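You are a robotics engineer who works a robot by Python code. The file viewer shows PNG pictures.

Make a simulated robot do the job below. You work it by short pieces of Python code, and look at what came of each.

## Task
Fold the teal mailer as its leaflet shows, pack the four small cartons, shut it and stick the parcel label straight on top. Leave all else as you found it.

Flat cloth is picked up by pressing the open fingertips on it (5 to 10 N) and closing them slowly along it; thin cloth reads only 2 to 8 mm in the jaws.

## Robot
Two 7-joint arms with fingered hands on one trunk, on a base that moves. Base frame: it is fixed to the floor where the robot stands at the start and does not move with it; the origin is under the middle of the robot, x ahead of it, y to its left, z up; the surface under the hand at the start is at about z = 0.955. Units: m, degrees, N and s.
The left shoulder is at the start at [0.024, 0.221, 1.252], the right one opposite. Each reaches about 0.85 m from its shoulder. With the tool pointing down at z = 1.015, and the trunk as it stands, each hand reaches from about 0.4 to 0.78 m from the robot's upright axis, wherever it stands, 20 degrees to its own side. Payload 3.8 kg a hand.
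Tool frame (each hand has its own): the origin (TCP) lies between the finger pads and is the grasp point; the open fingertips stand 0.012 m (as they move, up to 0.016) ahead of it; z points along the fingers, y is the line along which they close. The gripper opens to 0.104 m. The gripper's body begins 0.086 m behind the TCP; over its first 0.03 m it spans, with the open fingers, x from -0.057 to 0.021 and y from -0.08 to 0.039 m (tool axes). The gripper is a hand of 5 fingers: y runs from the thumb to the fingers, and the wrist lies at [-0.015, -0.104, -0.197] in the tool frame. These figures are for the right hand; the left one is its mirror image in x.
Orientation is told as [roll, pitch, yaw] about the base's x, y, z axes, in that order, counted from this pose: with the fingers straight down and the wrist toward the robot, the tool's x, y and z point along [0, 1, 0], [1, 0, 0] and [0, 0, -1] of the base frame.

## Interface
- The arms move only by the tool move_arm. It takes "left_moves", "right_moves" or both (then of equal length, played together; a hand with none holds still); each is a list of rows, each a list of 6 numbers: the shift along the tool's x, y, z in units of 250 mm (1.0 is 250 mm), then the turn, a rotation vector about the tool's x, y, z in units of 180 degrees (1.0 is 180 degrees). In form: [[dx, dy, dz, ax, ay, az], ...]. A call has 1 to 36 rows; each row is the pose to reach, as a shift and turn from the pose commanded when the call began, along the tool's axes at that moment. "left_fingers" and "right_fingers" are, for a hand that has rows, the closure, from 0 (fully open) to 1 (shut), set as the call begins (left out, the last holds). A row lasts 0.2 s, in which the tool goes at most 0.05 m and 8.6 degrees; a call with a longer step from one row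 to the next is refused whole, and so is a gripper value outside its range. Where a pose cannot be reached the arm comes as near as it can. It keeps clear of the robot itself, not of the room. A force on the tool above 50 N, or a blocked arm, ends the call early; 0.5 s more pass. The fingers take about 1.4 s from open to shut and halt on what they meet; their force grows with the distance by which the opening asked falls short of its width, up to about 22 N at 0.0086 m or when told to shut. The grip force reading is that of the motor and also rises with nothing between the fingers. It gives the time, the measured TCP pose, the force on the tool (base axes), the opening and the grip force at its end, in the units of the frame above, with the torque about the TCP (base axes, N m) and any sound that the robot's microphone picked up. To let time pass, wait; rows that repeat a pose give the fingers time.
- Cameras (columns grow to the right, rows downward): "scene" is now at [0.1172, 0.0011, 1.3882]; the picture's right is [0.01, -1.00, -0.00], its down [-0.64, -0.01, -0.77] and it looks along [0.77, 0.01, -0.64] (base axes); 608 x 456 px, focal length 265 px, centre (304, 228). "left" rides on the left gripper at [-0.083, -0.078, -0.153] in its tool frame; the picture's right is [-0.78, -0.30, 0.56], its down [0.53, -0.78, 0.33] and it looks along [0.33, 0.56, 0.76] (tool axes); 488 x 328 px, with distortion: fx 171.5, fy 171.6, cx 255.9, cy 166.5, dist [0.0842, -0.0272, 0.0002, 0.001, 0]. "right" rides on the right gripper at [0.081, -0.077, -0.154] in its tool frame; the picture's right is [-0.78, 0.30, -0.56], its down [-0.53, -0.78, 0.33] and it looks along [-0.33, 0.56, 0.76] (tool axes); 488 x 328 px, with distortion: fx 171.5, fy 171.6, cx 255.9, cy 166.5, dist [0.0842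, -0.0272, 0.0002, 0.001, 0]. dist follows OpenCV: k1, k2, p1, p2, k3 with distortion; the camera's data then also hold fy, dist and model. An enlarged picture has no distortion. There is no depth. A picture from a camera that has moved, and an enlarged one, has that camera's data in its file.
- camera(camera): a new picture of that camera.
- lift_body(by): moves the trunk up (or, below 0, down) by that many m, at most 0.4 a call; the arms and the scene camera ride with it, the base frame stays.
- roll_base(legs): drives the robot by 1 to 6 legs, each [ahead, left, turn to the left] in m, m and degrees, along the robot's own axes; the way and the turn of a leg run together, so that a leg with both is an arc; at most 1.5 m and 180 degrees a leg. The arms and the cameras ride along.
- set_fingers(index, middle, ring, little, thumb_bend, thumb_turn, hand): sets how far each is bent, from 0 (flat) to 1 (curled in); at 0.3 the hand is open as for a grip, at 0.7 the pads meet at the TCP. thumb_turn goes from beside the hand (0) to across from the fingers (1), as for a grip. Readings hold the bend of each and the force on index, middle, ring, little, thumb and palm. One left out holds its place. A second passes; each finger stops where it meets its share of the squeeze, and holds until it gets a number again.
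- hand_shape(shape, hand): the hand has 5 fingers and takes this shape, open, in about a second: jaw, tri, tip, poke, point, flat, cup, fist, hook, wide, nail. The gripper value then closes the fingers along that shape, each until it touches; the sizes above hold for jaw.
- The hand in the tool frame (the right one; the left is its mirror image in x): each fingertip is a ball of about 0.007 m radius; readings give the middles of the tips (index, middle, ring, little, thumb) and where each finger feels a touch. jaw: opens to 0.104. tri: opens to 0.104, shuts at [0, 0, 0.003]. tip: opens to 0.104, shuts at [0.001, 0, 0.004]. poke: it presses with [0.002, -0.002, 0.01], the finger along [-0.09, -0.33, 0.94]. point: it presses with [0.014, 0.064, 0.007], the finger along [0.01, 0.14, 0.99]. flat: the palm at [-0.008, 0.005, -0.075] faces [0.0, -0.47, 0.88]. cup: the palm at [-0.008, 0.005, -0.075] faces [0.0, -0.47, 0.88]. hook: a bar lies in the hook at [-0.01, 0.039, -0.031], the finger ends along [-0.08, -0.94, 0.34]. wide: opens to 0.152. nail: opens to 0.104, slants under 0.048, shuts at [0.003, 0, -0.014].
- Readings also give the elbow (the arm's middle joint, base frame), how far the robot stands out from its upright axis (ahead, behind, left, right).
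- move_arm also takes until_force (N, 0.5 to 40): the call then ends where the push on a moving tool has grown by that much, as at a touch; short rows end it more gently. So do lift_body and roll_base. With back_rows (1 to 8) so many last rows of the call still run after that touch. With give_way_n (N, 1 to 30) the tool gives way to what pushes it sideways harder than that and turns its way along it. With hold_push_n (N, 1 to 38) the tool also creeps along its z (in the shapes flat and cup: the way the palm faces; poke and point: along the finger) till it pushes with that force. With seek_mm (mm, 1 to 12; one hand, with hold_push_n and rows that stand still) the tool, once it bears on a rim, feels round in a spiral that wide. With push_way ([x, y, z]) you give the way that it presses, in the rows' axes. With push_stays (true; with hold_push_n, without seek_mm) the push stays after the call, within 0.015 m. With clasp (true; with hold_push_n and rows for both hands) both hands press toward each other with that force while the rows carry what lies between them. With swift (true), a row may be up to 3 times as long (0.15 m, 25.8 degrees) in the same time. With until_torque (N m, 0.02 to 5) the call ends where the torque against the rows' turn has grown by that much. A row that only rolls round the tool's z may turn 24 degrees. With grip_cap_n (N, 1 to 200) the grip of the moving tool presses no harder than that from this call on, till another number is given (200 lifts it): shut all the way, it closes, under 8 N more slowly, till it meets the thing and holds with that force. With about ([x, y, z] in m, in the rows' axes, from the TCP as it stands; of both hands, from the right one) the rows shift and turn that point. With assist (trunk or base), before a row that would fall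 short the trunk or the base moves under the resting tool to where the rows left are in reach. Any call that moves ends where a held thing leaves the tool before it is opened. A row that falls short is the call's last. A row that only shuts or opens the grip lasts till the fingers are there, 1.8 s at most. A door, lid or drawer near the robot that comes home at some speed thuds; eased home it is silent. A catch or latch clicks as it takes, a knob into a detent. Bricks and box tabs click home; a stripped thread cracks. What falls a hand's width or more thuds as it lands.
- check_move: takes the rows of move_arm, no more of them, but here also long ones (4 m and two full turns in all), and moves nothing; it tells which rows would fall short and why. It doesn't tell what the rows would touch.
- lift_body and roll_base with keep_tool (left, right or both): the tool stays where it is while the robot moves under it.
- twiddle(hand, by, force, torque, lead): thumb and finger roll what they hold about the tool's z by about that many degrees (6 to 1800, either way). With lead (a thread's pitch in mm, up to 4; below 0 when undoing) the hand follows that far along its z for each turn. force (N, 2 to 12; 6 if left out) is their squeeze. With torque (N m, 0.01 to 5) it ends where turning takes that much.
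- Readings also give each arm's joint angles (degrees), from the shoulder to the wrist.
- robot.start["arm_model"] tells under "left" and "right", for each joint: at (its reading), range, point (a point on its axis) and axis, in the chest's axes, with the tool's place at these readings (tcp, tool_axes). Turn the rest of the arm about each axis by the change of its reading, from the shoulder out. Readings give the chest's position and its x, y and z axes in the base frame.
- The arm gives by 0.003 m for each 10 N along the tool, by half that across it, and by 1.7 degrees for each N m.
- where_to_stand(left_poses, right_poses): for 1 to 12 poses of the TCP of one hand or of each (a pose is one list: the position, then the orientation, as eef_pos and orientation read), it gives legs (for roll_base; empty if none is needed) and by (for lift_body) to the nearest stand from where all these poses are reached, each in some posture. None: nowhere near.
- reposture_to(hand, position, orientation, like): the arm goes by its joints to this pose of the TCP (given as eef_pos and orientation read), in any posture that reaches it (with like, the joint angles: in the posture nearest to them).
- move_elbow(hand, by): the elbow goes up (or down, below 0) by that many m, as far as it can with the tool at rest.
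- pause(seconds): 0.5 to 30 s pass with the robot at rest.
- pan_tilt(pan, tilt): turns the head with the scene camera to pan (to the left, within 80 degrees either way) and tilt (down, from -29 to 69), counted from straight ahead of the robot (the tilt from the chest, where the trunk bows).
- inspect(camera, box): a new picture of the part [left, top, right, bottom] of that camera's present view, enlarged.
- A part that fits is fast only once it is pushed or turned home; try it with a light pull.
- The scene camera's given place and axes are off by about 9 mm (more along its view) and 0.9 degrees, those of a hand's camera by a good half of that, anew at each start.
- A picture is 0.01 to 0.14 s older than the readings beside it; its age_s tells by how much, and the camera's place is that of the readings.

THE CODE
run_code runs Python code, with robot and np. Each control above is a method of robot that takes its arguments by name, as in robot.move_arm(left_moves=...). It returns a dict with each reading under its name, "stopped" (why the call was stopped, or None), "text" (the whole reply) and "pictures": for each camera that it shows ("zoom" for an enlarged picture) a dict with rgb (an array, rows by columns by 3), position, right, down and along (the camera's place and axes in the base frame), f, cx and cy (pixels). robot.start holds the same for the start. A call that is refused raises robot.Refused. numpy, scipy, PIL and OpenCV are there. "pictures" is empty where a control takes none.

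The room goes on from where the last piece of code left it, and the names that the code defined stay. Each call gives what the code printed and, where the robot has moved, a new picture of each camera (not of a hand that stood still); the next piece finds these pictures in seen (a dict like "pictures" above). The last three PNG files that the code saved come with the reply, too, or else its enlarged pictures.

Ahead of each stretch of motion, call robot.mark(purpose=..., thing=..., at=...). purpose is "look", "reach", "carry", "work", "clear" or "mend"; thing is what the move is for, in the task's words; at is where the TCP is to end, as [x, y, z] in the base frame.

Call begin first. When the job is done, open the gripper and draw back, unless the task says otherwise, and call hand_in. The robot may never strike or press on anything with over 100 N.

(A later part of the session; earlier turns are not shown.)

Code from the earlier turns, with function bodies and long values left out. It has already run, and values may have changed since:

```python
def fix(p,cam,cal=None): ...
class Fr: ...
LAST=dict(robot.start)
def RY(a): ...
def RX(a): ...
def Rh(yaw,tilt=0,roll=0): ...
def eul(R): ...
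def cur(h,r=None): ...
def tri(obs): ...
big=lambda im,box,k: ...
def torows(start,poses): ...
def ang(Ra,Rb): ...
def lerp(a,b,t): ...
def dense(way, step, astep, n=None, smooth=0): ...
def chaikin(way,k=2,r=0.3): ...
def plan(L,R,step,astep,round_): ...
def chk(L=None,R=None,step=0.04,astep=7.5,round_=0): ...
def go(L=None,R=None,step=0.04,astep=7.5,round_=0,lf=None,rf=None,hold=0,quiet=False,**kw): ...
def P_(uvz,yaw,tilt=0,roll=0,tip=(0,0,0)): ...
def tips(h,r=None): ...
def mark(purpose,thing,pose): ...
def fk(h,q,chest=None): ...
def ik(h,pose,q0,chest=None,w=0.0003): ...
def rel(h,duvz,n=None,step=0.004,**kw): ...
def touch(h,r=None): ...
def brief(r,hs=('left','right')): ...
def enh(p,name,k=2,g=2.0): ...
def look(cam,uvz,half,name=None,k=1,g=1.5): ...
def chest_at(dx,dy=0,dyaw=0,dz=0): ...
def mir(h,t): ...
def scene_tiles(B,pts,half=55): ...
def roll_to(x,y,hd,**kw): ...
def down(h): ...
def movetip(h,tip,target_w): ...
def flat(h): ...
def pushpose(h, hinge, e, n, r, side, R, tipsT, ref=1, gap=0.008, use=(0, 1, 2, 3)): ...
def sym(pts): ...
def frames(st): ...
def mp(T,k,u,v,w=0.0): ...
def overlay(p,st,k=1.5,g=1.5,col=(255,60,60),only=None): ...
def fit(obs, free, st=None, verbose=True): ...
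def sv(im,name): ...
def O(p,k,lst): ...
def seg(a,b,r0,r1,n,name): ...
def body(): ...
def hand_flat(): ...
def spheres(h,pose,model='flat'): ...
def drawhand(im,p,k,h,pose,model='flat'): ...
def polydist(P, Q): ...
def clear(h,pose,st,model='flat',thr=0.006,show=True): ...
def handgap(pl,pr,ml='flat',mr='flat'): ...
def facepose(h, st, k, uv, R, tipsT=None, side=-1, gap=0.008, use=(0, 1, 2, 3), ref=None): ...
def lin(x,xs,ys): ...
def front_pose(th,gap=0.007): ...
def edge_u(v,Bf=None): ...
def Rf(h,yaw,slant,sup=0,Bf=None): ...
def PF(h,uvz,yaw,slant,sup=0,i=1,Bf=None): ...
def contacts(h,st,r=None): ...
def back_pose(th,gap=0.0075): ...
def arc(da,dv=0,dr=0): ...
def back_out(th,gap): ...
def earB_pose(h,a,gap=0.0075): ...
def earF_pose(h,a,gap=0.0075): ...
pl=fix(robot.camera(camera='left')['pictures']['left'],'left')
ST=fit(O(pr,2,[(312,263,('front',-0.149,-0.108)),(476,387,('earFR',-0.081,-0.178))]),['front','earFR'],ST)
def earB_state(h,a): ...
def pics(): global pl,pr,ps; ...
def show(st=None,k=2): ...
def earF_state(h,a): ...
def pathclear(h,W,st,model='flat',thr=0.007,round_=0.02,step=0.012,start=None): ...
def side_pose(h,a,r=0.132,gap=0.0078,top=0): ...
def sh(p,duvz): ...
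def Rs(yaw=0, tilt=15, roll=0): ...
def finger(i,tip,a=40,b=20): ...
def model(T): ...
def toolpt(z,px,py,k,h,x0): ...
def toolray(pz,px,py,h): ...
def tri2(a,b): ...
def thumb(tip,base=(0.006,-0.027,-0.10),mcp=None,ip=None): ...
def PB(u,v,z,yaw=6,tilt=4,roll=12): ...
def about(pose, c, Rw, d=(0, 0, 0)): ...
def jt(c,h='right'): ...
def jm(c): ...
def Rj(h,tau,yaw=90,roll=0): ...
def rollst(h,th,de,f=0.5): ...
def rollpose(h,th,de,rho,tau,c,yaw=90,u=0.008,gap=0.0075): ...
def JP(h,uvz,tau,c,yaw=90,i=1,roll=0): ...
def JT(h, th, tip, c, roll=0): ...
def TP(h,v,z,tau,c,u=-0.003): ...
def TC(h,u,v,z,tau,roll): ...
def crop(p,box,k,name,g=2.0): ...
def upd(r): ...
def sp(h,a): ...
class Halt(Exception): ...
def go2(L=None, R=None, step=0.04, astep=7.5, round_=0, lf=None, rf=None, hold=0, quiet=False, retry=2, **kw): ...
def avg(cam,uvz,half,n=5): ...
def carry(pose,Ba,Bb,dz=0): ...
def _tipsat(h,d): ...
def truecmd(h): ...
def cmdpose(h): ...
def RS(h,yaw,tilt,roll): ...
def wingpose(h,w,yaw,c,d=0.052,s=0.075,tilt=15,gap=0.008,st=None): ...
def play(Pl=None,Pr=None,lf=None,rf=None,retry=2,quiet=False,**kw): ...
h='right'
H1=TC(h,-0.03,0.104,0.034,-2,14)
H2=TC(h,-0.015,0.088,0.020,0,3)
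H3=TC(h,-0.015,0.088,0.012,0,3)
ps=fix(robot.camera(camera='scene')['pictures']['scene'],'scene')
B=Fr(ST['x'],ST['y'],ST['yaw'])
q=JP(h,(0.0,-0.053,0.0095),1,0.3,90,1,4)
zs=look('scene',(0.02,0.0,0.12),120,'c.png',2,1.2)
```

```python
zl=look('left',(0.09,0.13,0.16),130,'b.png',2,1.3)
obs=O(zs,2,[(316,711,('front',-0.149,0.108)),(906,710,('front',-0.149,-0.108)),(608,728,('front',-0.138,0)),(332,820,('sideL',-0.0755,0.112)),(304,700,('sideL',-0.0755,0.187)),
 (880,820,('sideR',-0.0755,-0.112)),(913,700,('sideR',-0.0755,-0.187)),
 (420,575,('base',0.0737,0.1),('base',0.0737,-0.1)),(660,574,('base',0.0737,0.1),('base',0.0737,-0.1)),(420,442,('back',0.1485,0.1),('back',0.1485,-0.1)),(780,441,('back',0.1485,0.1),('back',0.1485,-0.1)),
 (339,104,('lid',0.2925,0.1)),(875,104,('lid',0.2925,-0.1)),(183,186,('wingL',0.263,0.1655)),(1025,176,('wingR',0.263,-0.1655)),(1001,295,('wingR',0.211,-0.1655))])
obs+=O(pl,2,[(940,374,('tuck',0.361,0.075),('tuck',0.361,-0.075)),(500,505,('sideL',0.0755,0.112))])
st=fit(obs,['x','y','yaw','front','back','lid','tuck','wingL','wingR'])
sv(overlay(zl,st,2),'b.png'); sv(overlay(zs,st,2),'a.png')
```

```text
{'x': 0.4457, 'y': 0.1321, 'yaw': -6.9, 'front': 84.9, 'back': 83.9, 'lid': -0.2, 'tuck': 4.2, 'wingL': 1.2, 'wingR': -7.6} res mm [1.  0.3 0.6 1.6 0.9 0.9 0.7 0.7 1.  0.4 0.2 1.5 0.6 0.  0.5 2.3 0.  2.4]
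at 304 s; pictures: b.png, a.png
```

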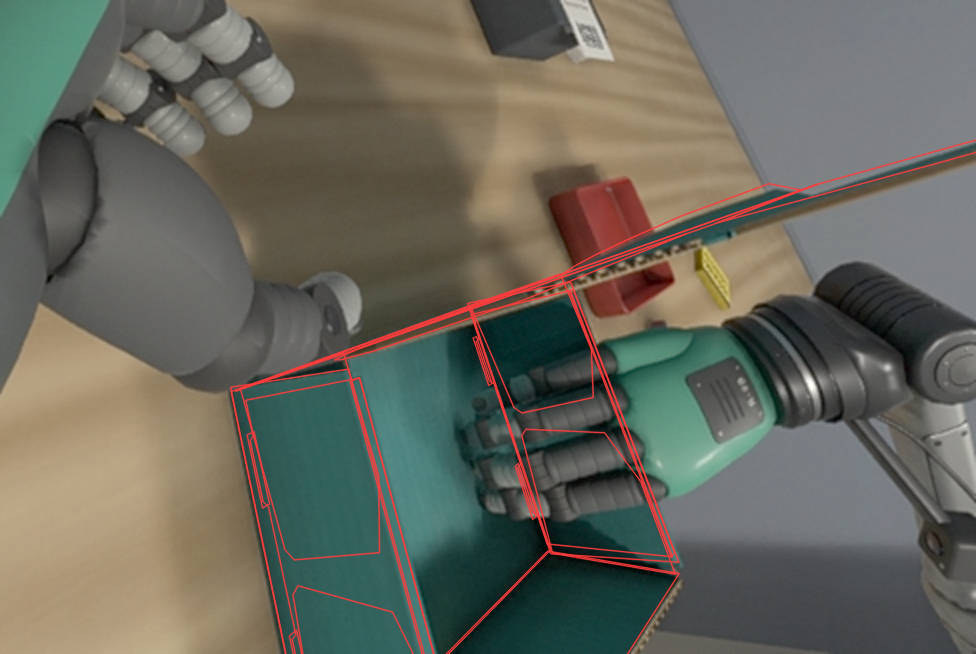

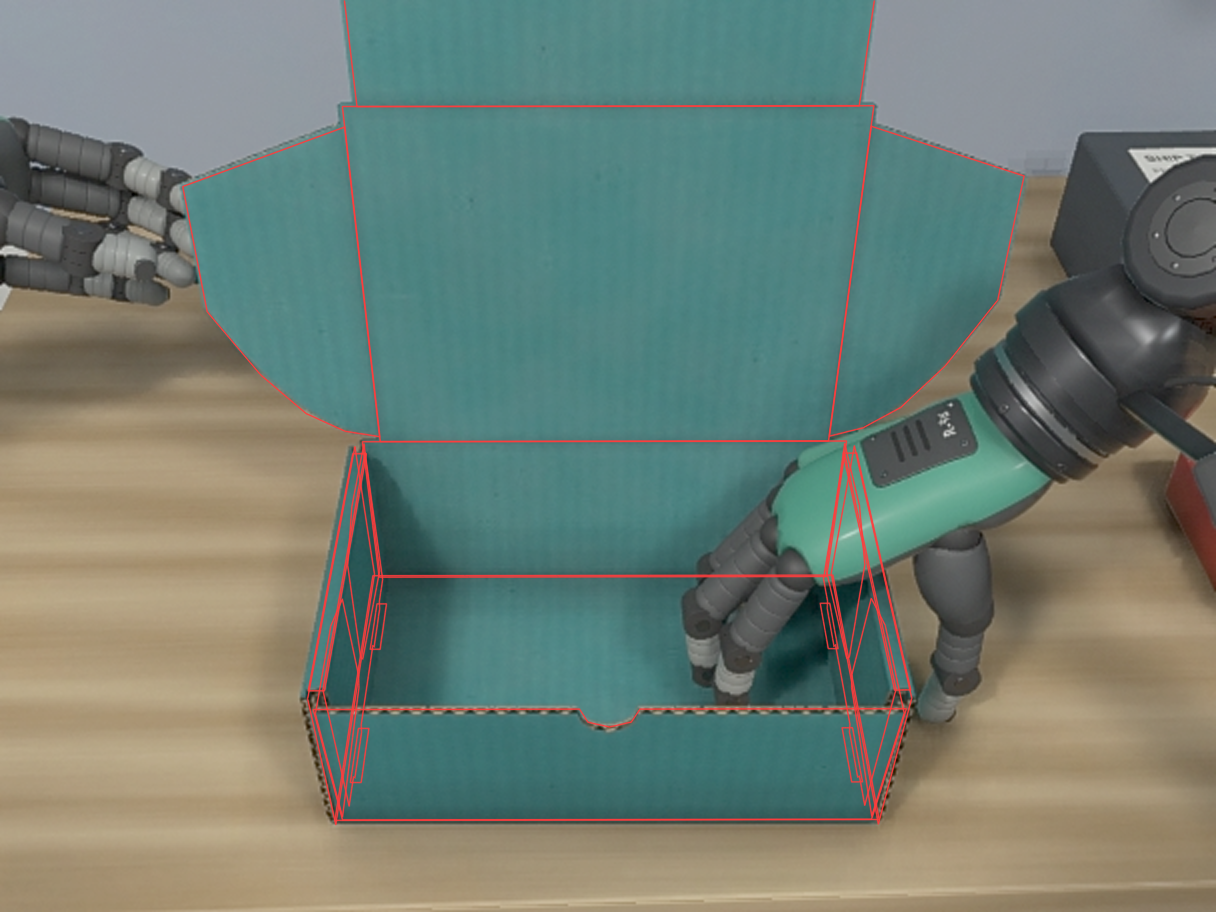

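```python
ST.update(st); ST.update(lid=1.5,tuck=0.5,wingL=1.); B=Fr(ST['x'],ST['y'],ST['yaw'])
h='left'
WS=[(-10,12,0.5,0.055),(10,14,0.5,0.054),(30,17,0.5,0.053),(50,20,0.5,0.052),(70,24,0.5,0.052),(90,26,0.5,0.051),(105,25,0.5,0.051),(122,22,0.5,0.052)]
W=[wingpose(h,w,yaw,c_,d)[0] for w,yaw,c_,d in WS]
print(B.l(cur(h)[0]).round(3),B.l(W[0][0]).round(3))
mark('work','left wing of the lid',W[-1])
r=go2(L=[sh(W[0],(0.002,0.014,0))]+W,step=0.012,round_=0.2,grip_cap_n=14)
brief(r,['right'])
st=dict(ST,wingL=122); contacts(h,st); show(st)
```

```text
[0.136 0.193 0.144] [0.139 0.149 0.148]
left t 307.2 box [0.068  0.073  0.1549] ori [-75.2, 4.3, -27.6] F [2.2 0.9 1.3] ff [0.0, 0.1, 0.0, 0.0, 2.8, 0.0] op 0.0534 q [52.5, 31.9, -37.5, 70.7, 114.8, -60.7, 16.8]
   touch [None, None, None, None, [0.0044, -0.0386, 0.0112]]
right t 307.2 box [-0.0178 -0.0971  0.0135] ori [3.4, -2.4, 84.4] F [-5.5 -1.3 14.1] ff [0.0, 14.4, 0.0, 0.1, 0.0, 0.0] op 0.0745 q [51.2, 34.2, -43.7, 83.5, 88.9, -84.5, -56.3]
   touch [None, [-0.0149, 0.0451, 0.0117], None, None, None]
   left 4 2.8 N at box [0.028 0.078 0.151] near wingL [ 0.218  0.162 -0.013] 0.0126
at 307 s; pictures: scene, left, a.png, b.png, c.png
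```

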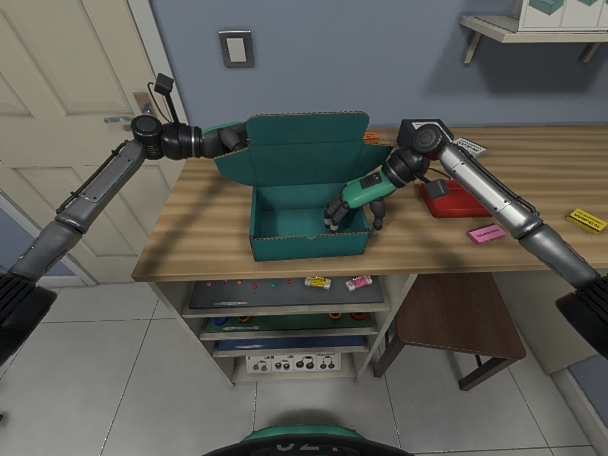

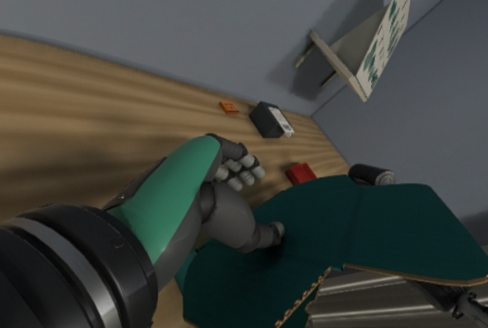

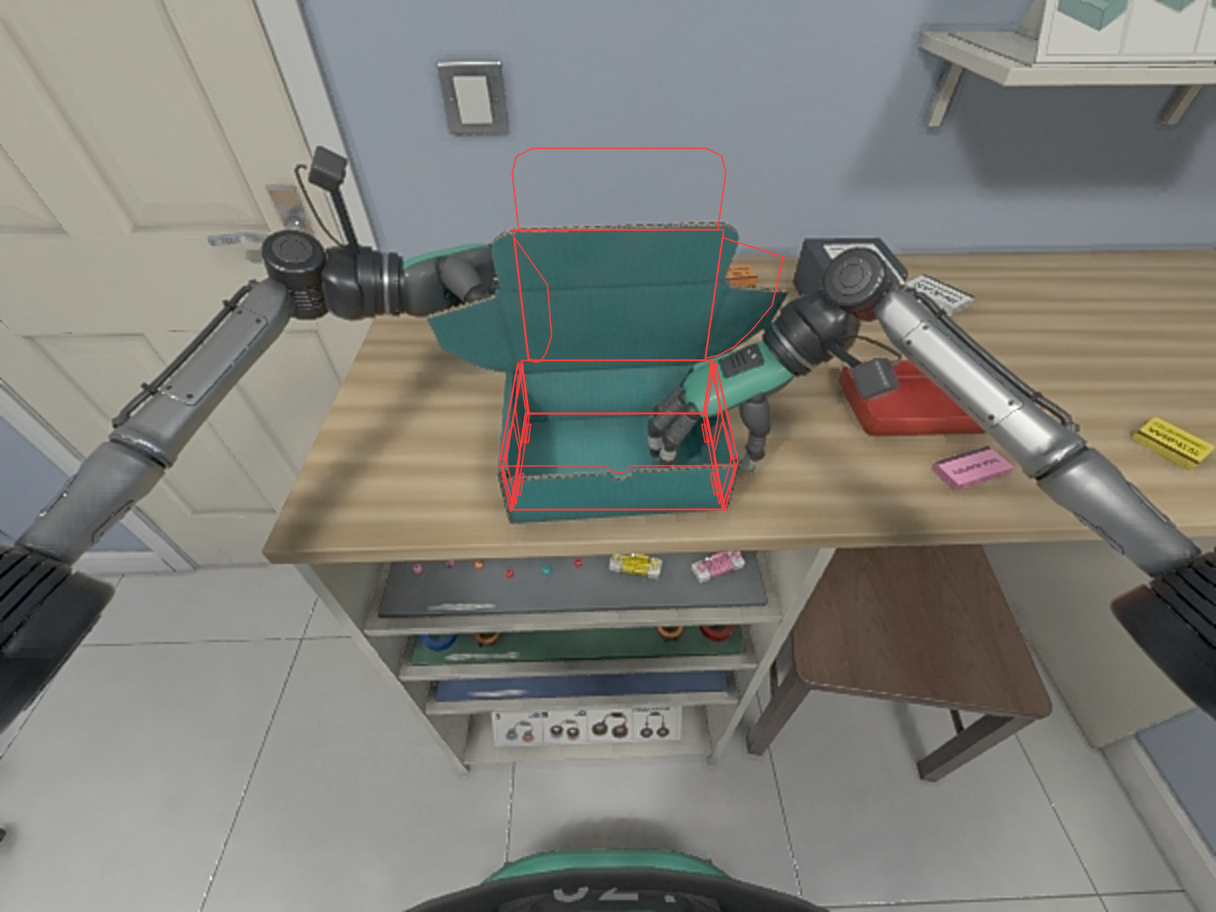

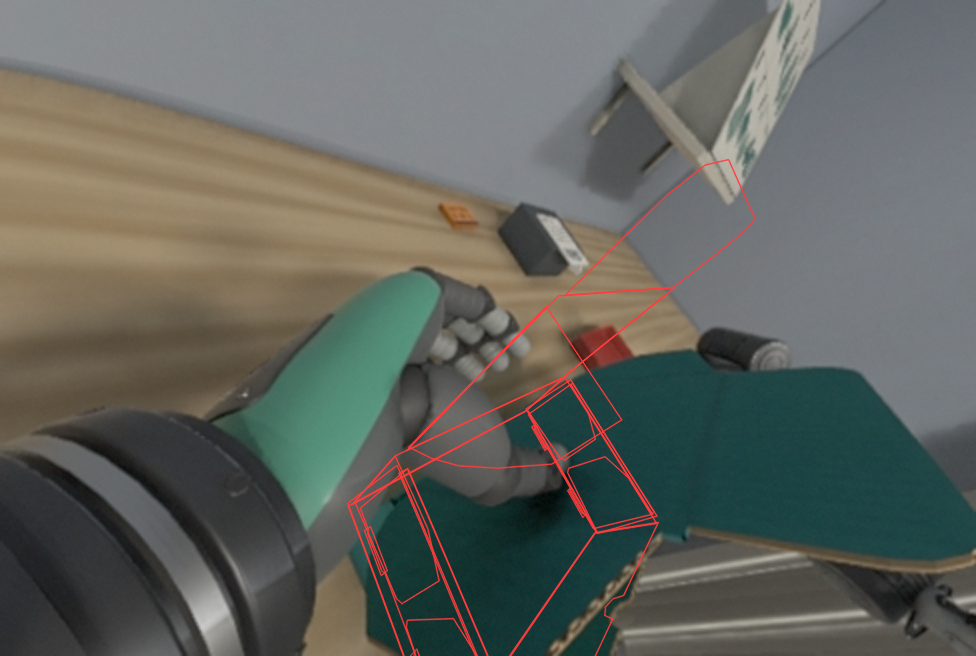

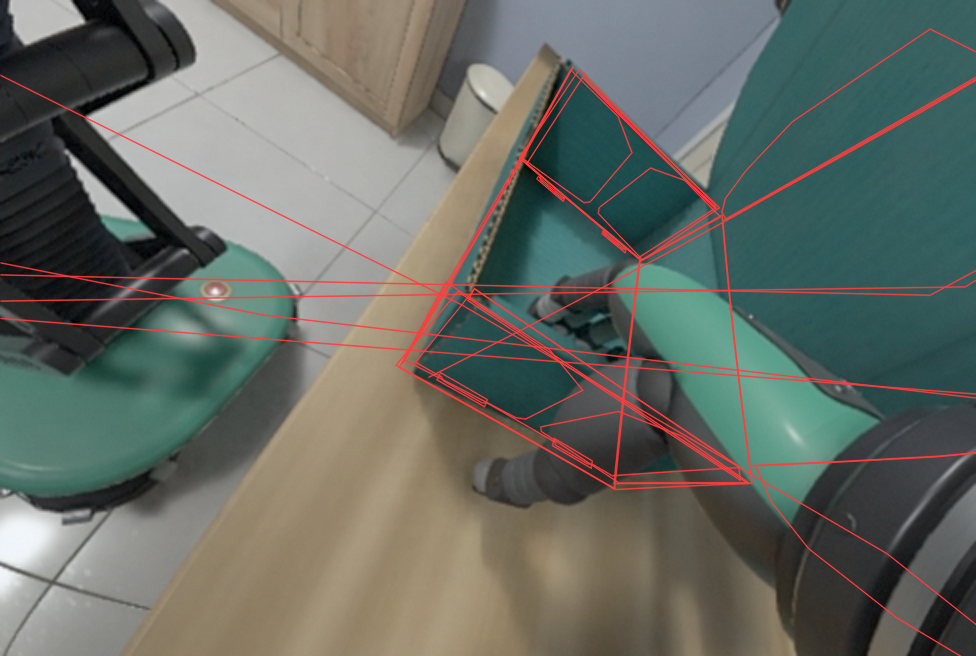

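```python
zs=look('scene',(0.02,0.0,0.10),120,'a.png',2,1.2)
zl=look('left',(0.06,0.11,0.09),90,'b.png',2,1.9)
print(LAST['left_moment'],LAST['right_moment'])
```

```text
[0.01, 0.03, -0.04] [0.62, -0.18, 0.24]
at 307 s; pictures: a.png, b.png
```

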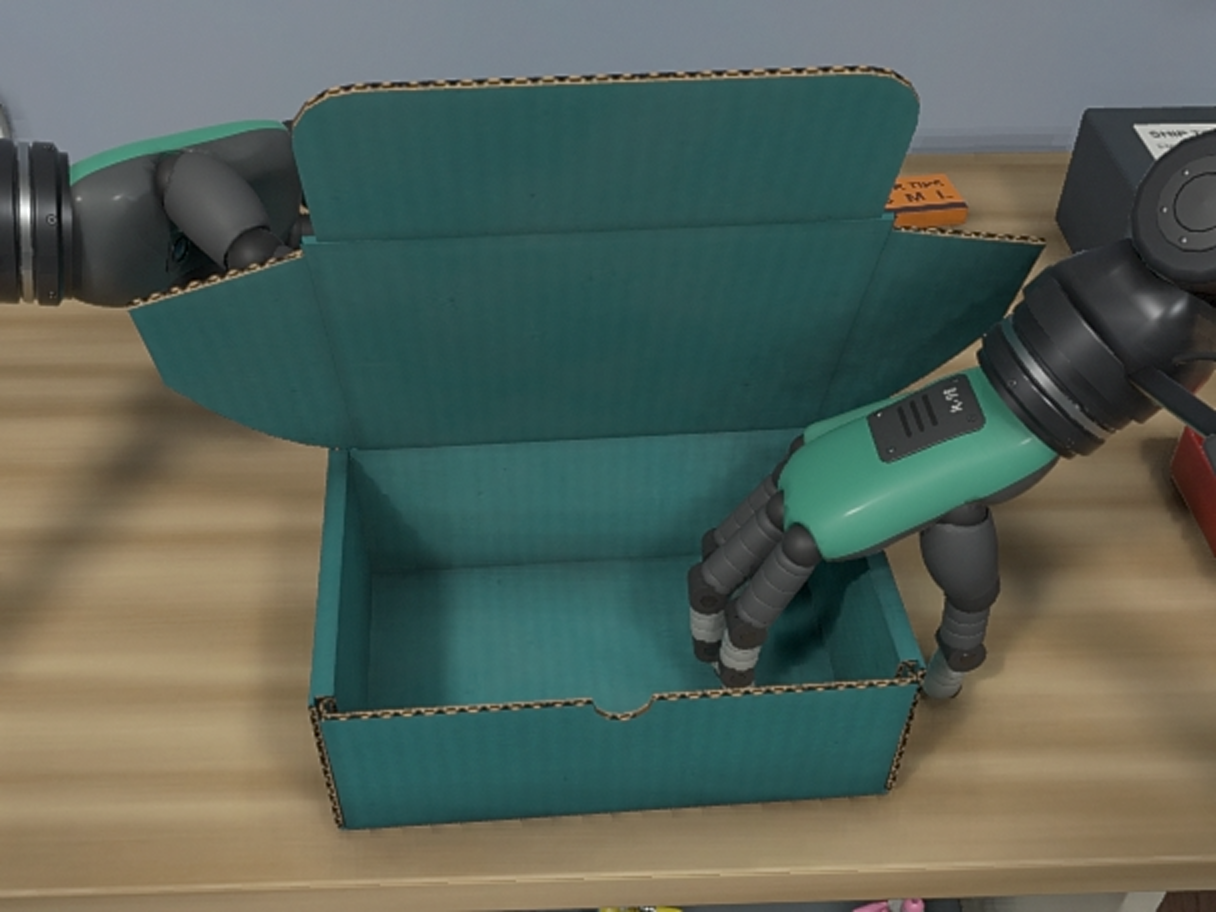

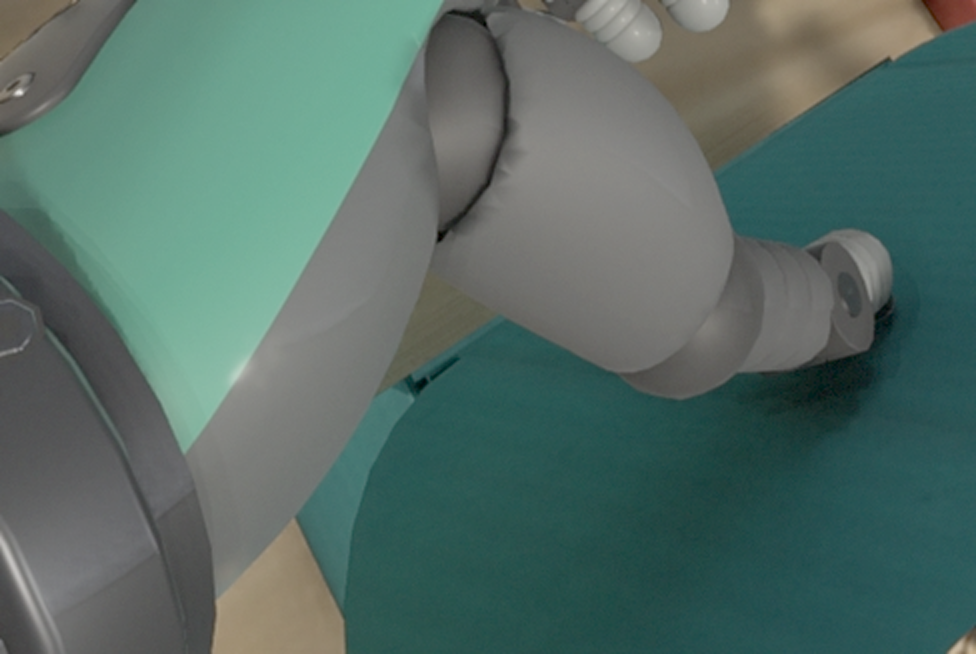

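```python
obs=O(zs,2,[(322,717,('front',-0.149,0.108)),(917,682,('front',-0.149,-0.108)),(623,717,('front',-0.138,0)),(340,826,('sideL',-0.0755,0.112)),(312,706,('sideL',-0.0755,0.187)),
 (889,791,('sideR',-0.0755,-0.112)),(924,672,('sideR',-0.0755,-0.187)),
 (420,569,('base',0.0737,0.1),('base',0.0737,-0.1)),(660,557,('base',0.0737,0.1),('base',0.0737,-0.1)),(420,446,('back',0.1485,0.1),('back',0.1485,-0.1)),(760,430,('back',0.1485,0.1),('back',0.1485,-0.1)),
 (302,238,('lid',0.2925,0.1)),(894,215,('lid',0.2925,-0.1)),(130,306,('wingL',0.263,0.1655)),(1046,242,('wingR',0.263,-0.1655)),(164,383,('wingL',0.211,0.1655)),(600,80,('tuck',0.361,0.075),('tuck',0.361,-0.075))])
st=fit(obs,['x','y','yaw','front','back','lid','tuck','wingL','wingR'],dict(ST,lid=35,wingL=15))
contacts('left',st); sv(overlay(zl,st,2),'b.png'); sv(overlay(zs,st,2),'a.png')
print('right');clear('right',cur('right'),st,jm(0.3),thr=0.015)
```

```text
{'x': 0.4394, 'y': 0.1368, 'yaw': -2.4, 'front': 84.5, 'back': 91.4, 'lid': 21.6, 'tuck': 1.6, 'wingL': 1.8, 'wingR': -6.9} res mm [0.5 0.1 0.6 0.9 0.5 0.7 1.5 0.5 0.  0.3 0.1 0.5 0.2 0.4 0.2 1.6 0. ]
   left 4 2.8 N at box [0.028 0.078 0.151] near lid [ 0.229  0.071 -0.   ] 0.0002
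right
    base/index 3  base/ring 4  base/middle 1 [-0.006, -0.057, 0.009] lid/palm 14  earFR/thumb 14  sideR/palm 13  sideR/thumb 10  stripR/palm 10  stripR/thumb 10  stripR/little 11  innerR/palm 10  innerR/little 11  wingR/cuff 4  wingR/palm 11  wingR/wrist 10  table/thumb 0 []
at 307 s; pictures: b.png, a.png
```

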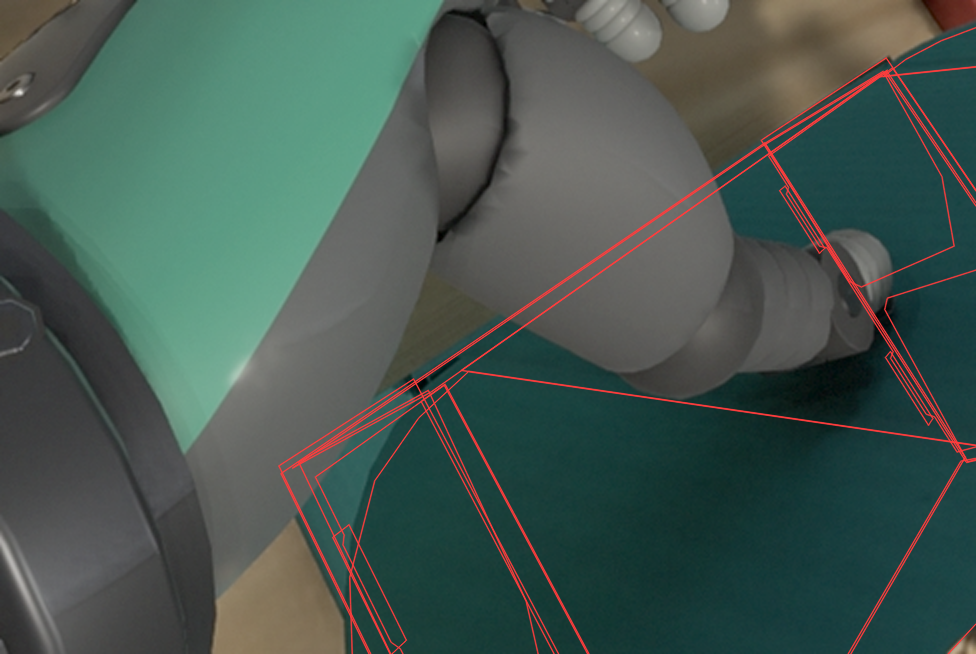

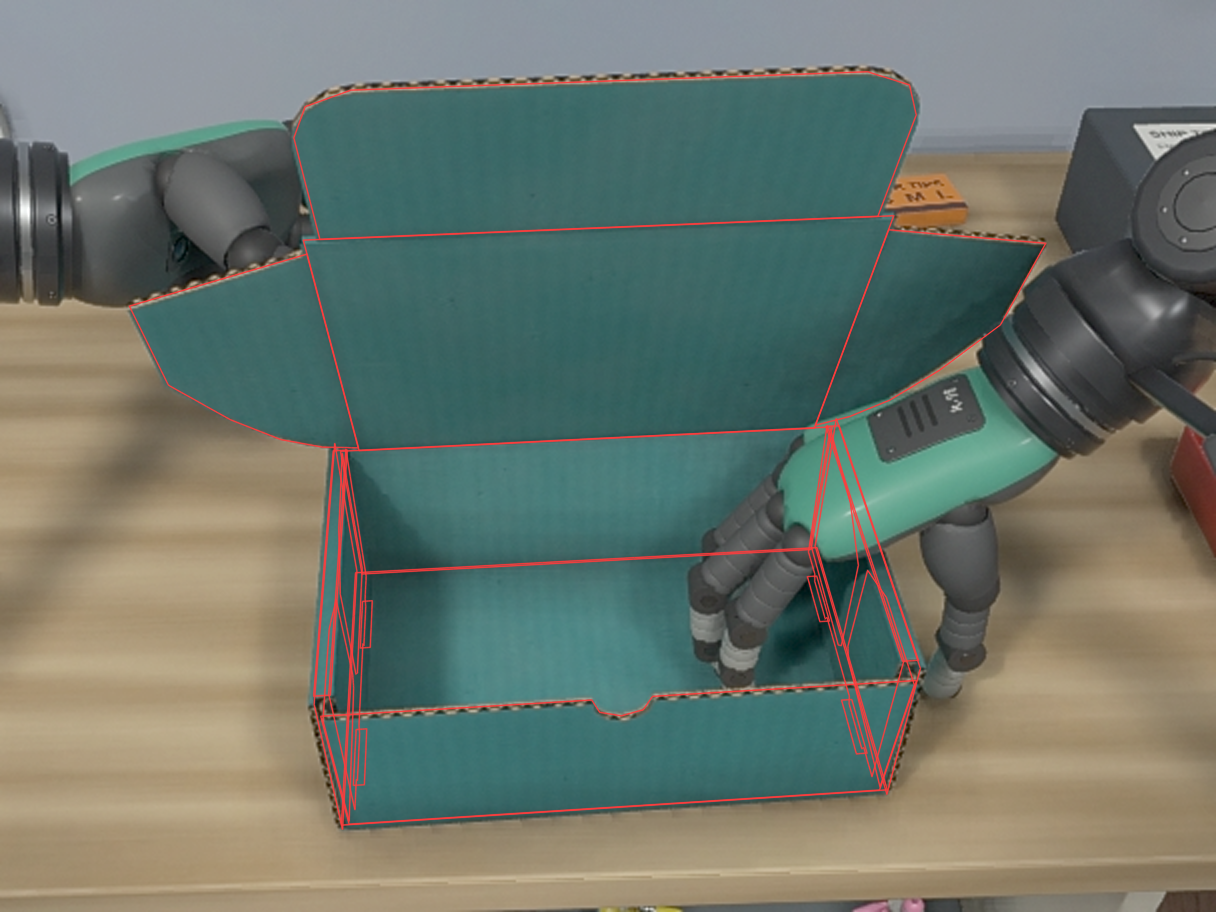

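```python
ST.update(st); B=Fr(ST['x'],ST['y'],ST['yaw'])
Rc=cmdpose('right'); tipb=B.l(cur('right')[0]+cur('right')[1]@np.array(LAST['right_fingertips'][1]))
Rn=about(Rc,tipb,RX(-2.5),(-0.001,0,-0.009))
print('thumb dz',(Rn[0]+Rn[1]@jt(.3)[4]-Rc[0]-Rc[1]@jt(.3)[4]).round(4))
def wp(w,lid,yaw,c=0.5,d=0.054,s=0.068,back=91.): return wingpose(h,w,yaw,c,d,s,st=dict(ST,back=back,lid=lid))[0]
Wb=[wp(0,6,17,d=0.005,s=0.074),wp(-4,2,13,d=0.05)]
Ww=[wp(0,6,12,d=0.055),wp(12,9,14,d=0.055),wp(30,9,17),wp(50,8,20)]
print([B.l(w[0]).round(3) for w in [cur(h)]+Wb+Ww])
mark('mend','left wing of the lid',Ww[-1])
Pl,n=plan(Wb+Ww,None,0.012,7.5,0.2)
Pr=[lerp(Rc,Rn,min(1,(i+1)/3)) for i in range(n)]
r=play(Pl['left'],Pr)
st=dict(ST,back=91,lid=8,wingL=50); contacts(h,st); show(st)
```

```text
thumb dz [-0.001  -0.0002 -0.005 ]
[array([0.08 , 0.063, 0.155]), array([0.104, 0.096, 0.156]), array([0.114, 0.144, 0.147]), array([0.105, 0.149, 0.15 ]), array([0.09 , 0.148, 0.149]), array([0.073, 0.142, 0.146]), array([0.058, 0.13 , 0.144])]
left t 310.4 box [0.0573 0.1324 0.1451] ori [-74.5, -8.5, -24.7] F [2.7 1.9 0.6] ff [0.1, 0.0, 0.0, 0.0, 2.9, 0.0] op 0.0522 q [38.8, 39.9, -27.0, 79.6, 122.8, -58.1, 0.6]
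   touch [None, None, None, None, [-0.0037, -0.0361, 0.012]]
right t 310.4 box [-0.0192 -0.0989  0.0153] ori [2.6, -1.1, 84.2] F [-4.8 -1.2 25.4] ff [0.0, 25.5, 0.0, 0.0, 0.0, 0.1] op 0.074 q [51.5, 34.3, -44.2, 84.6, 87.5, -84.1, -55.1]
   touch [None, [-0.015, 0.0438, 0.0124], None, None, None]
   left 4 2.9 N at box [0.019 0.134 0.14 ] near wingL [0.22  0.154 0.001] 0.0009
at 310 s; pictures: scene, left, a.png, b.png, c.png
```

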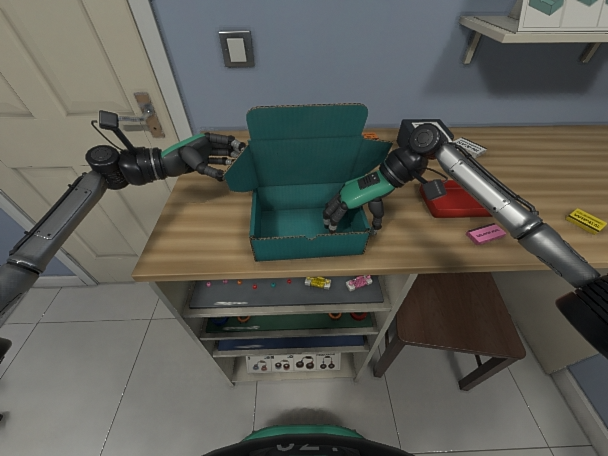

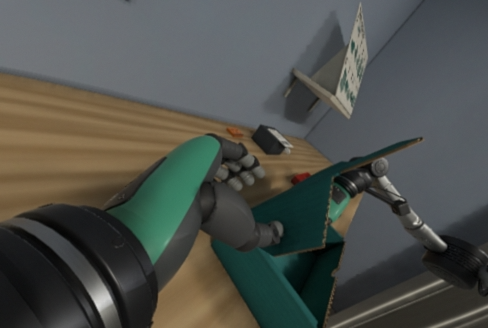

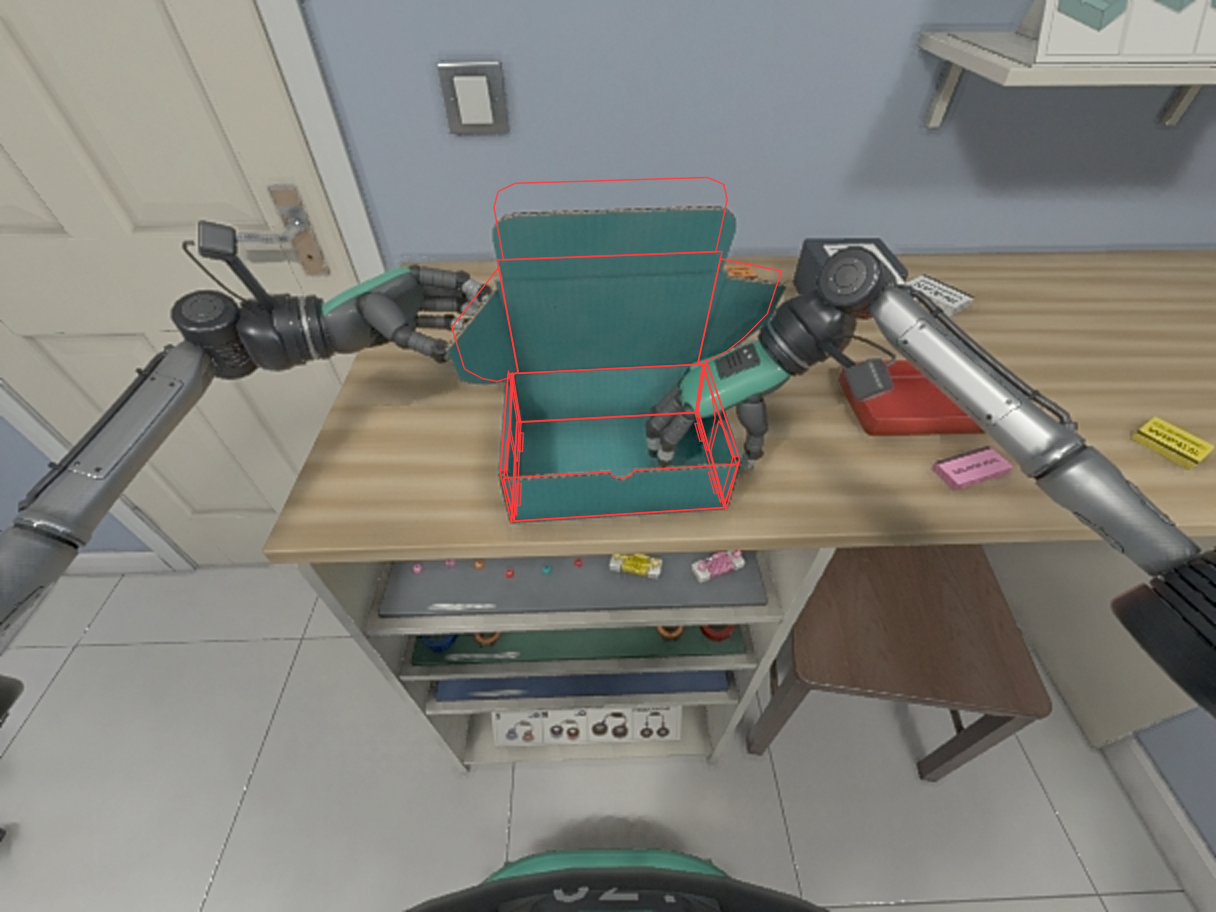

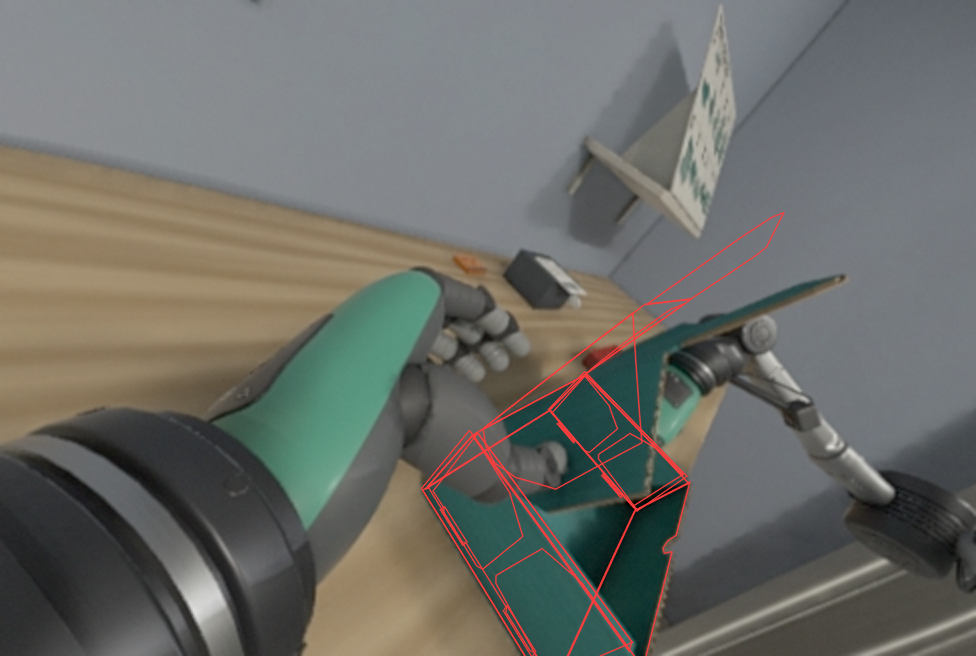

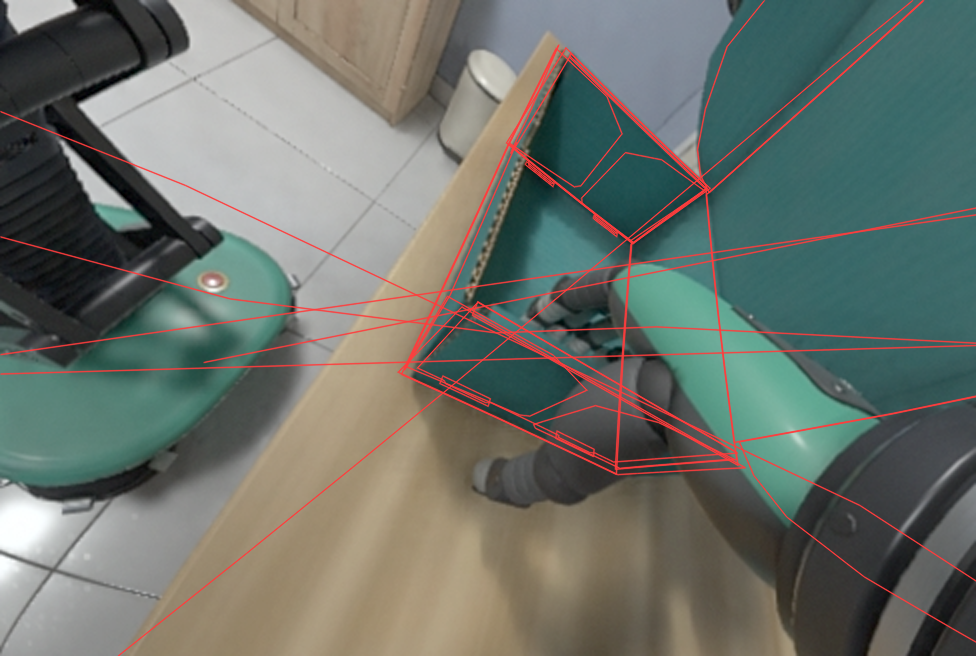

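```python
obs=O(pl,2,[(843,279,('tuck',0.361,0.075),('tuck',0.361,-0.075)),(650,498,('wingL',0.263,0.1655)),(665,358,('wingL',0.285,0.1))])+O(ps,2,[(620,209,('tuck',0.361,0.075),('tuck',0.361,-0.075)),(447,352,('wingL',0.263,0.1655))])
st=fit(obs,['lid','tuck','wingL'],dict(ST,back=91.4,lid=17,wingL=50)); contacts(h,st)
Ww=[wp(70,10,24,0.55,0.047,0.072),wp(90,4,26,0.55,0.047,0.072),wp(105,3,25,0.55,0.047,0.072),wp(122,3,22,0.55,0.049,0.072)]
for w_,q in zip((70,90,105,122),Ww): print(B.l(q[0]+q[1]@jt(.55,h)[4]).round(3),end=''); clear(h,q,dict(ST,back=91,lid=[10,4,3,3][(70,90,105,122).index(w_)],wingL=w_),jm(.55),thr=0.008)
print(B.l(cur(h)[0]+cur(h)[1]@np.array(LAST['left_fingertips'][4])).round(3))
mark('work','left wing of the lid',Ww[-1])
r=go2(L=Ww,step=0.008,round_=0.2,lf=0.55)
brief(r,['right'])
st=dict(ST,back=91,lid=3,wingL=122); contacts(h,st); show(st)
```

```text
{'lid': 19.0, 'tuck': -2.8, 'wingL': 45.3} res mm [1.2 1.5 1.1 1.7 0.7]
   left 4 2.9 N at box [0.019 0.134 0.14 ] near wingL [ 0.226  0.143 -0.005] 0.0054
[0.018 0.124 0.139]    lid/index 5  lid/middle 6  wingL/index 6  wingL/thumb -1 [0.22, 0.147, -0.008] wingL/middle 7 
[0.019 0.108 0.144]    lid/index -1 [0.227, 0.078, -0.007] lid/ring 5  lid/middle 0 [0.21, 0.081, -0.008] wingL/thumb -1 [0.22, 0.147, -0.008]
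[0.02  0.096 0.145]    lid/index -1 [0.226, 0.066, -0.007] lid/ring 5  lid/middle 1 [0.21, 0.069, -0.009] wingL/thumb -1 [0.22, 0.147, -0.008]
[0.022 0.081 0.145]    lid/index 2  lid/ring 8  lid/middle 4  wingL/thumb -1 [0.22, 0.149, -0.008]
[0.025 0.142 0.14 ]
left t 312.5 box [0.0494 0.0705 0.1501] ori [-74.9, -4.1, -25.4] F [-0.7  1.1  1.1] ff [0.1, 0.1, 0.1, 0.0, 1.7, 0.0] op 0.0485 q [42.1, 36.9, -32.7, 83.6, 116.5, -52.9, 11.2]
   touch [None, None, None, None, [-0.002, -0.0272, 0.0059]]
right t 312.5 box [-0.0195 -0.0992  0.0156] ori [2.5, -1.1, 84.0] F [-3.6 -0.6 25.9] ff [0.1, 25.9, 0.0, 0.0, 0.1, 0.1] op 0.0741 q [51.5, 34.3, -44.2, 84.6, 87.5, -84.0, -55.1]
   touch [None, [-0.0148, 0.0441, 0.0116], None, None, None]
   left 4 1.7 N at box [0.022 0.075 0.149] near wingL [ 0.224  0.151 -0.003] 0.0031
at 313 s; pictures: scene, left, a.png, b.png, c.png
```

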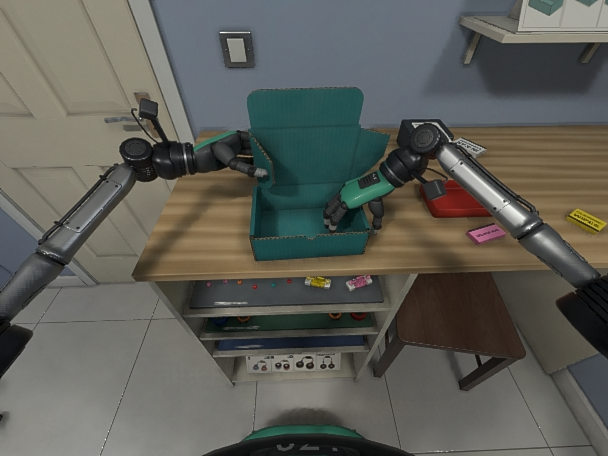

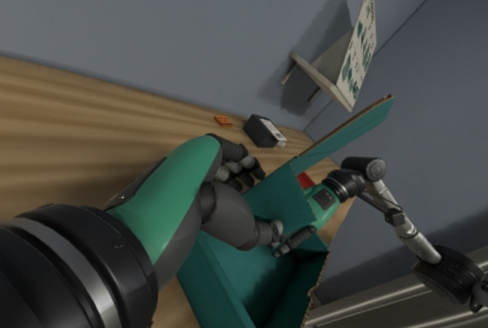

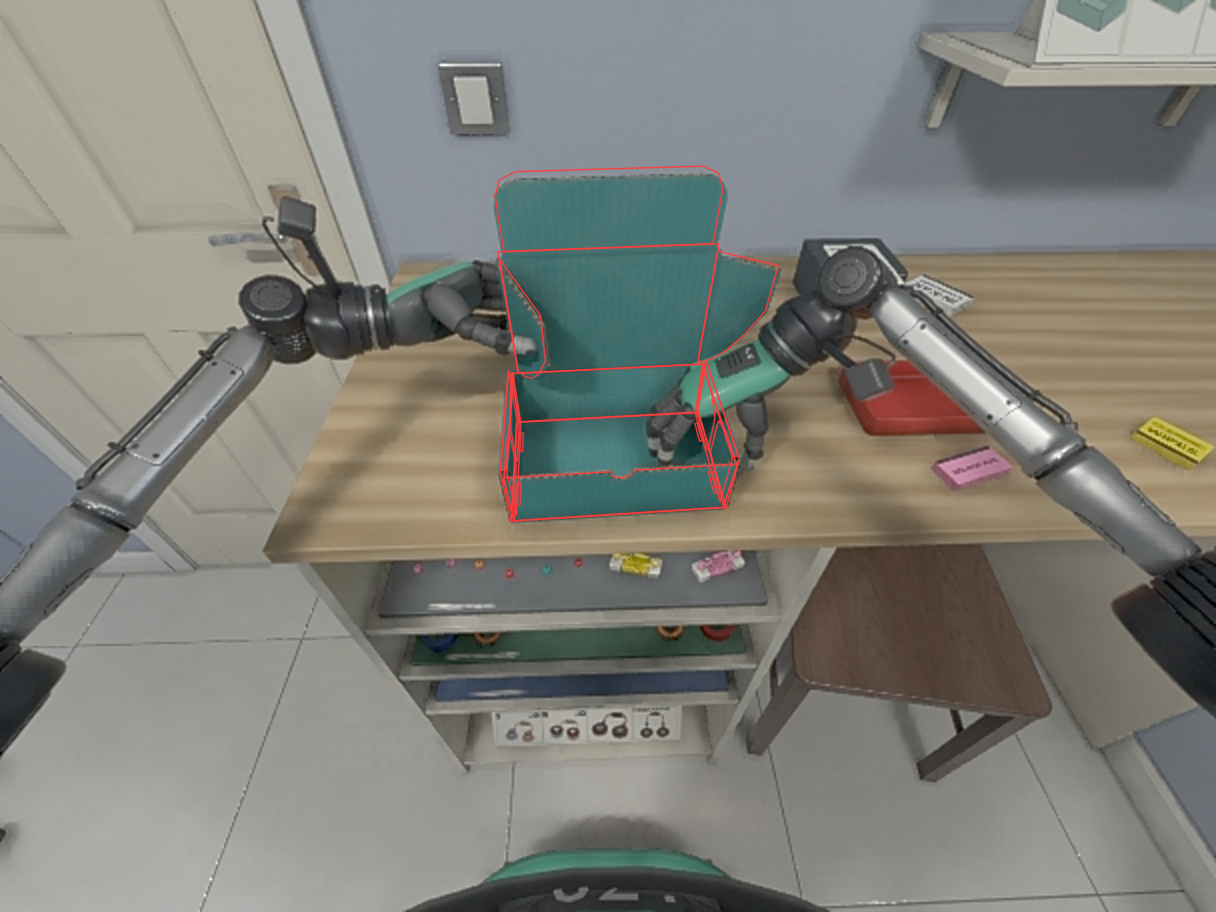

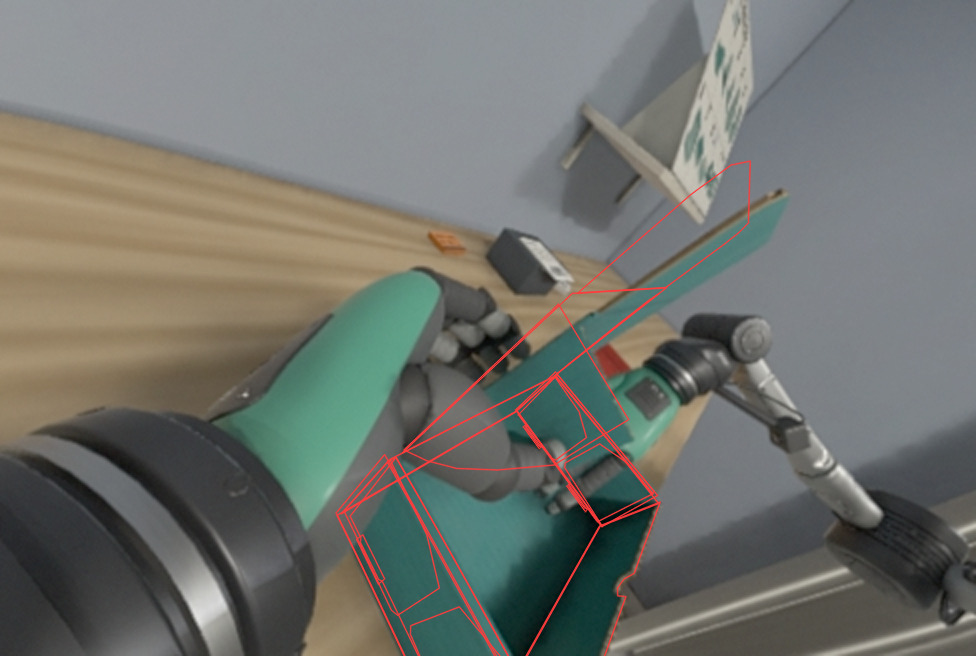

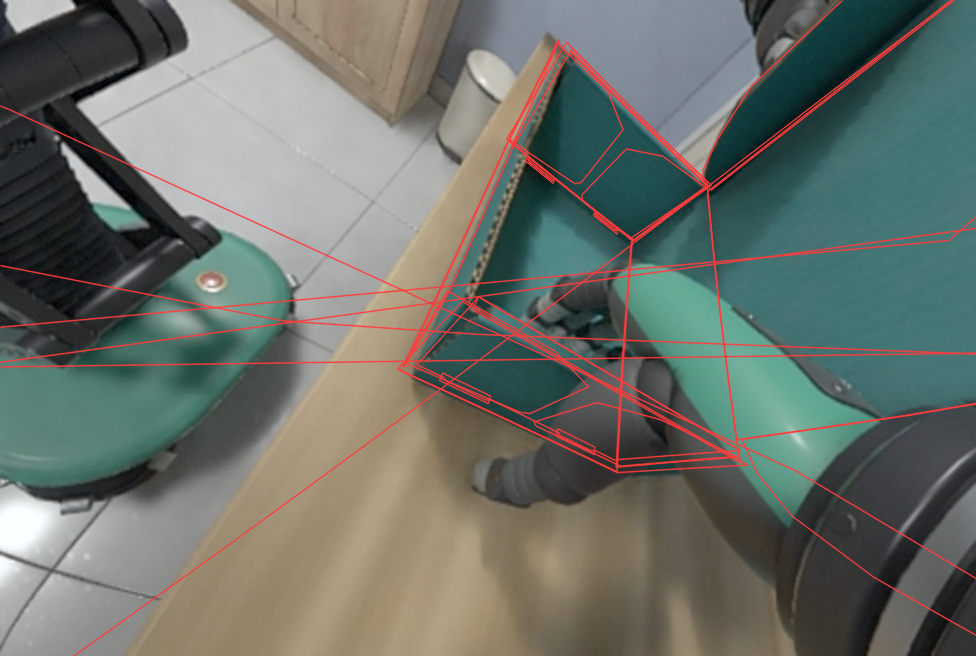

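```python
Ww=[wp(145,4,14,0.72,0.048,0.072),wp(168,3,7,0.91,0.046,0.072)]
r=go2(L=Ww,step=0.006,astep=5,lf=0.91,grip_cap_n=14,hold=1)
print(r['left_fingertips'])
st=dict(ST,back=91,lid=3,wingL=168); contacts(h,st); show(st)
zl=look('left',(0.06,0.07,0.19),60,'c.png',2,1.5)
```

```text
left t 314.9 box [0.0636 0.0572 0.149 ] ori [-75.0, -4.0, -10.5] F [ 0.9 -2.2  1.1] ff [4.7, 2.6, 0.2, 0.7, 7.3, 0.1] op 0.0089 q [39.5, 42.9, -38.4, 95.6, 104.1, -31.0, 28.6]
   touch [[-0.0063, 0.0019, 0.0042], [0.011, 0.003, 0.0045], None, [0.0431, 0.0014, -0.0108], [-0.0007, -0.0068, 0.0022]]
[[-0.0071, 0.0068, 0.0033], [0.0113, 0.008, 0.0038], [0.027, 0.0085, 0.0012], [0.0428, 0.0062, -0.0121], [-0.0009, -0.0131, 0.0018]]
   left 0 4.7 N at box [0.064 0.051 0.154] near lid [0.226 0.051 0.003] 0.0027
   left 1 2.6 N at box [0.067 0.055 0.137] near lid [0.21  0.055 0.001] 0.001
   left 3 0.7 N at box [0.071 0.078 0.11 ] near lid [ 0.182  0.078 -0.001] 0.0006
   left 4 7.3 N at box [0.057 0.056 0.149] near wingL [ 0.221  0.145 -0.001] 0.0014
at 315 s; pictures: scene, left, a.png, b.png, c.png
```

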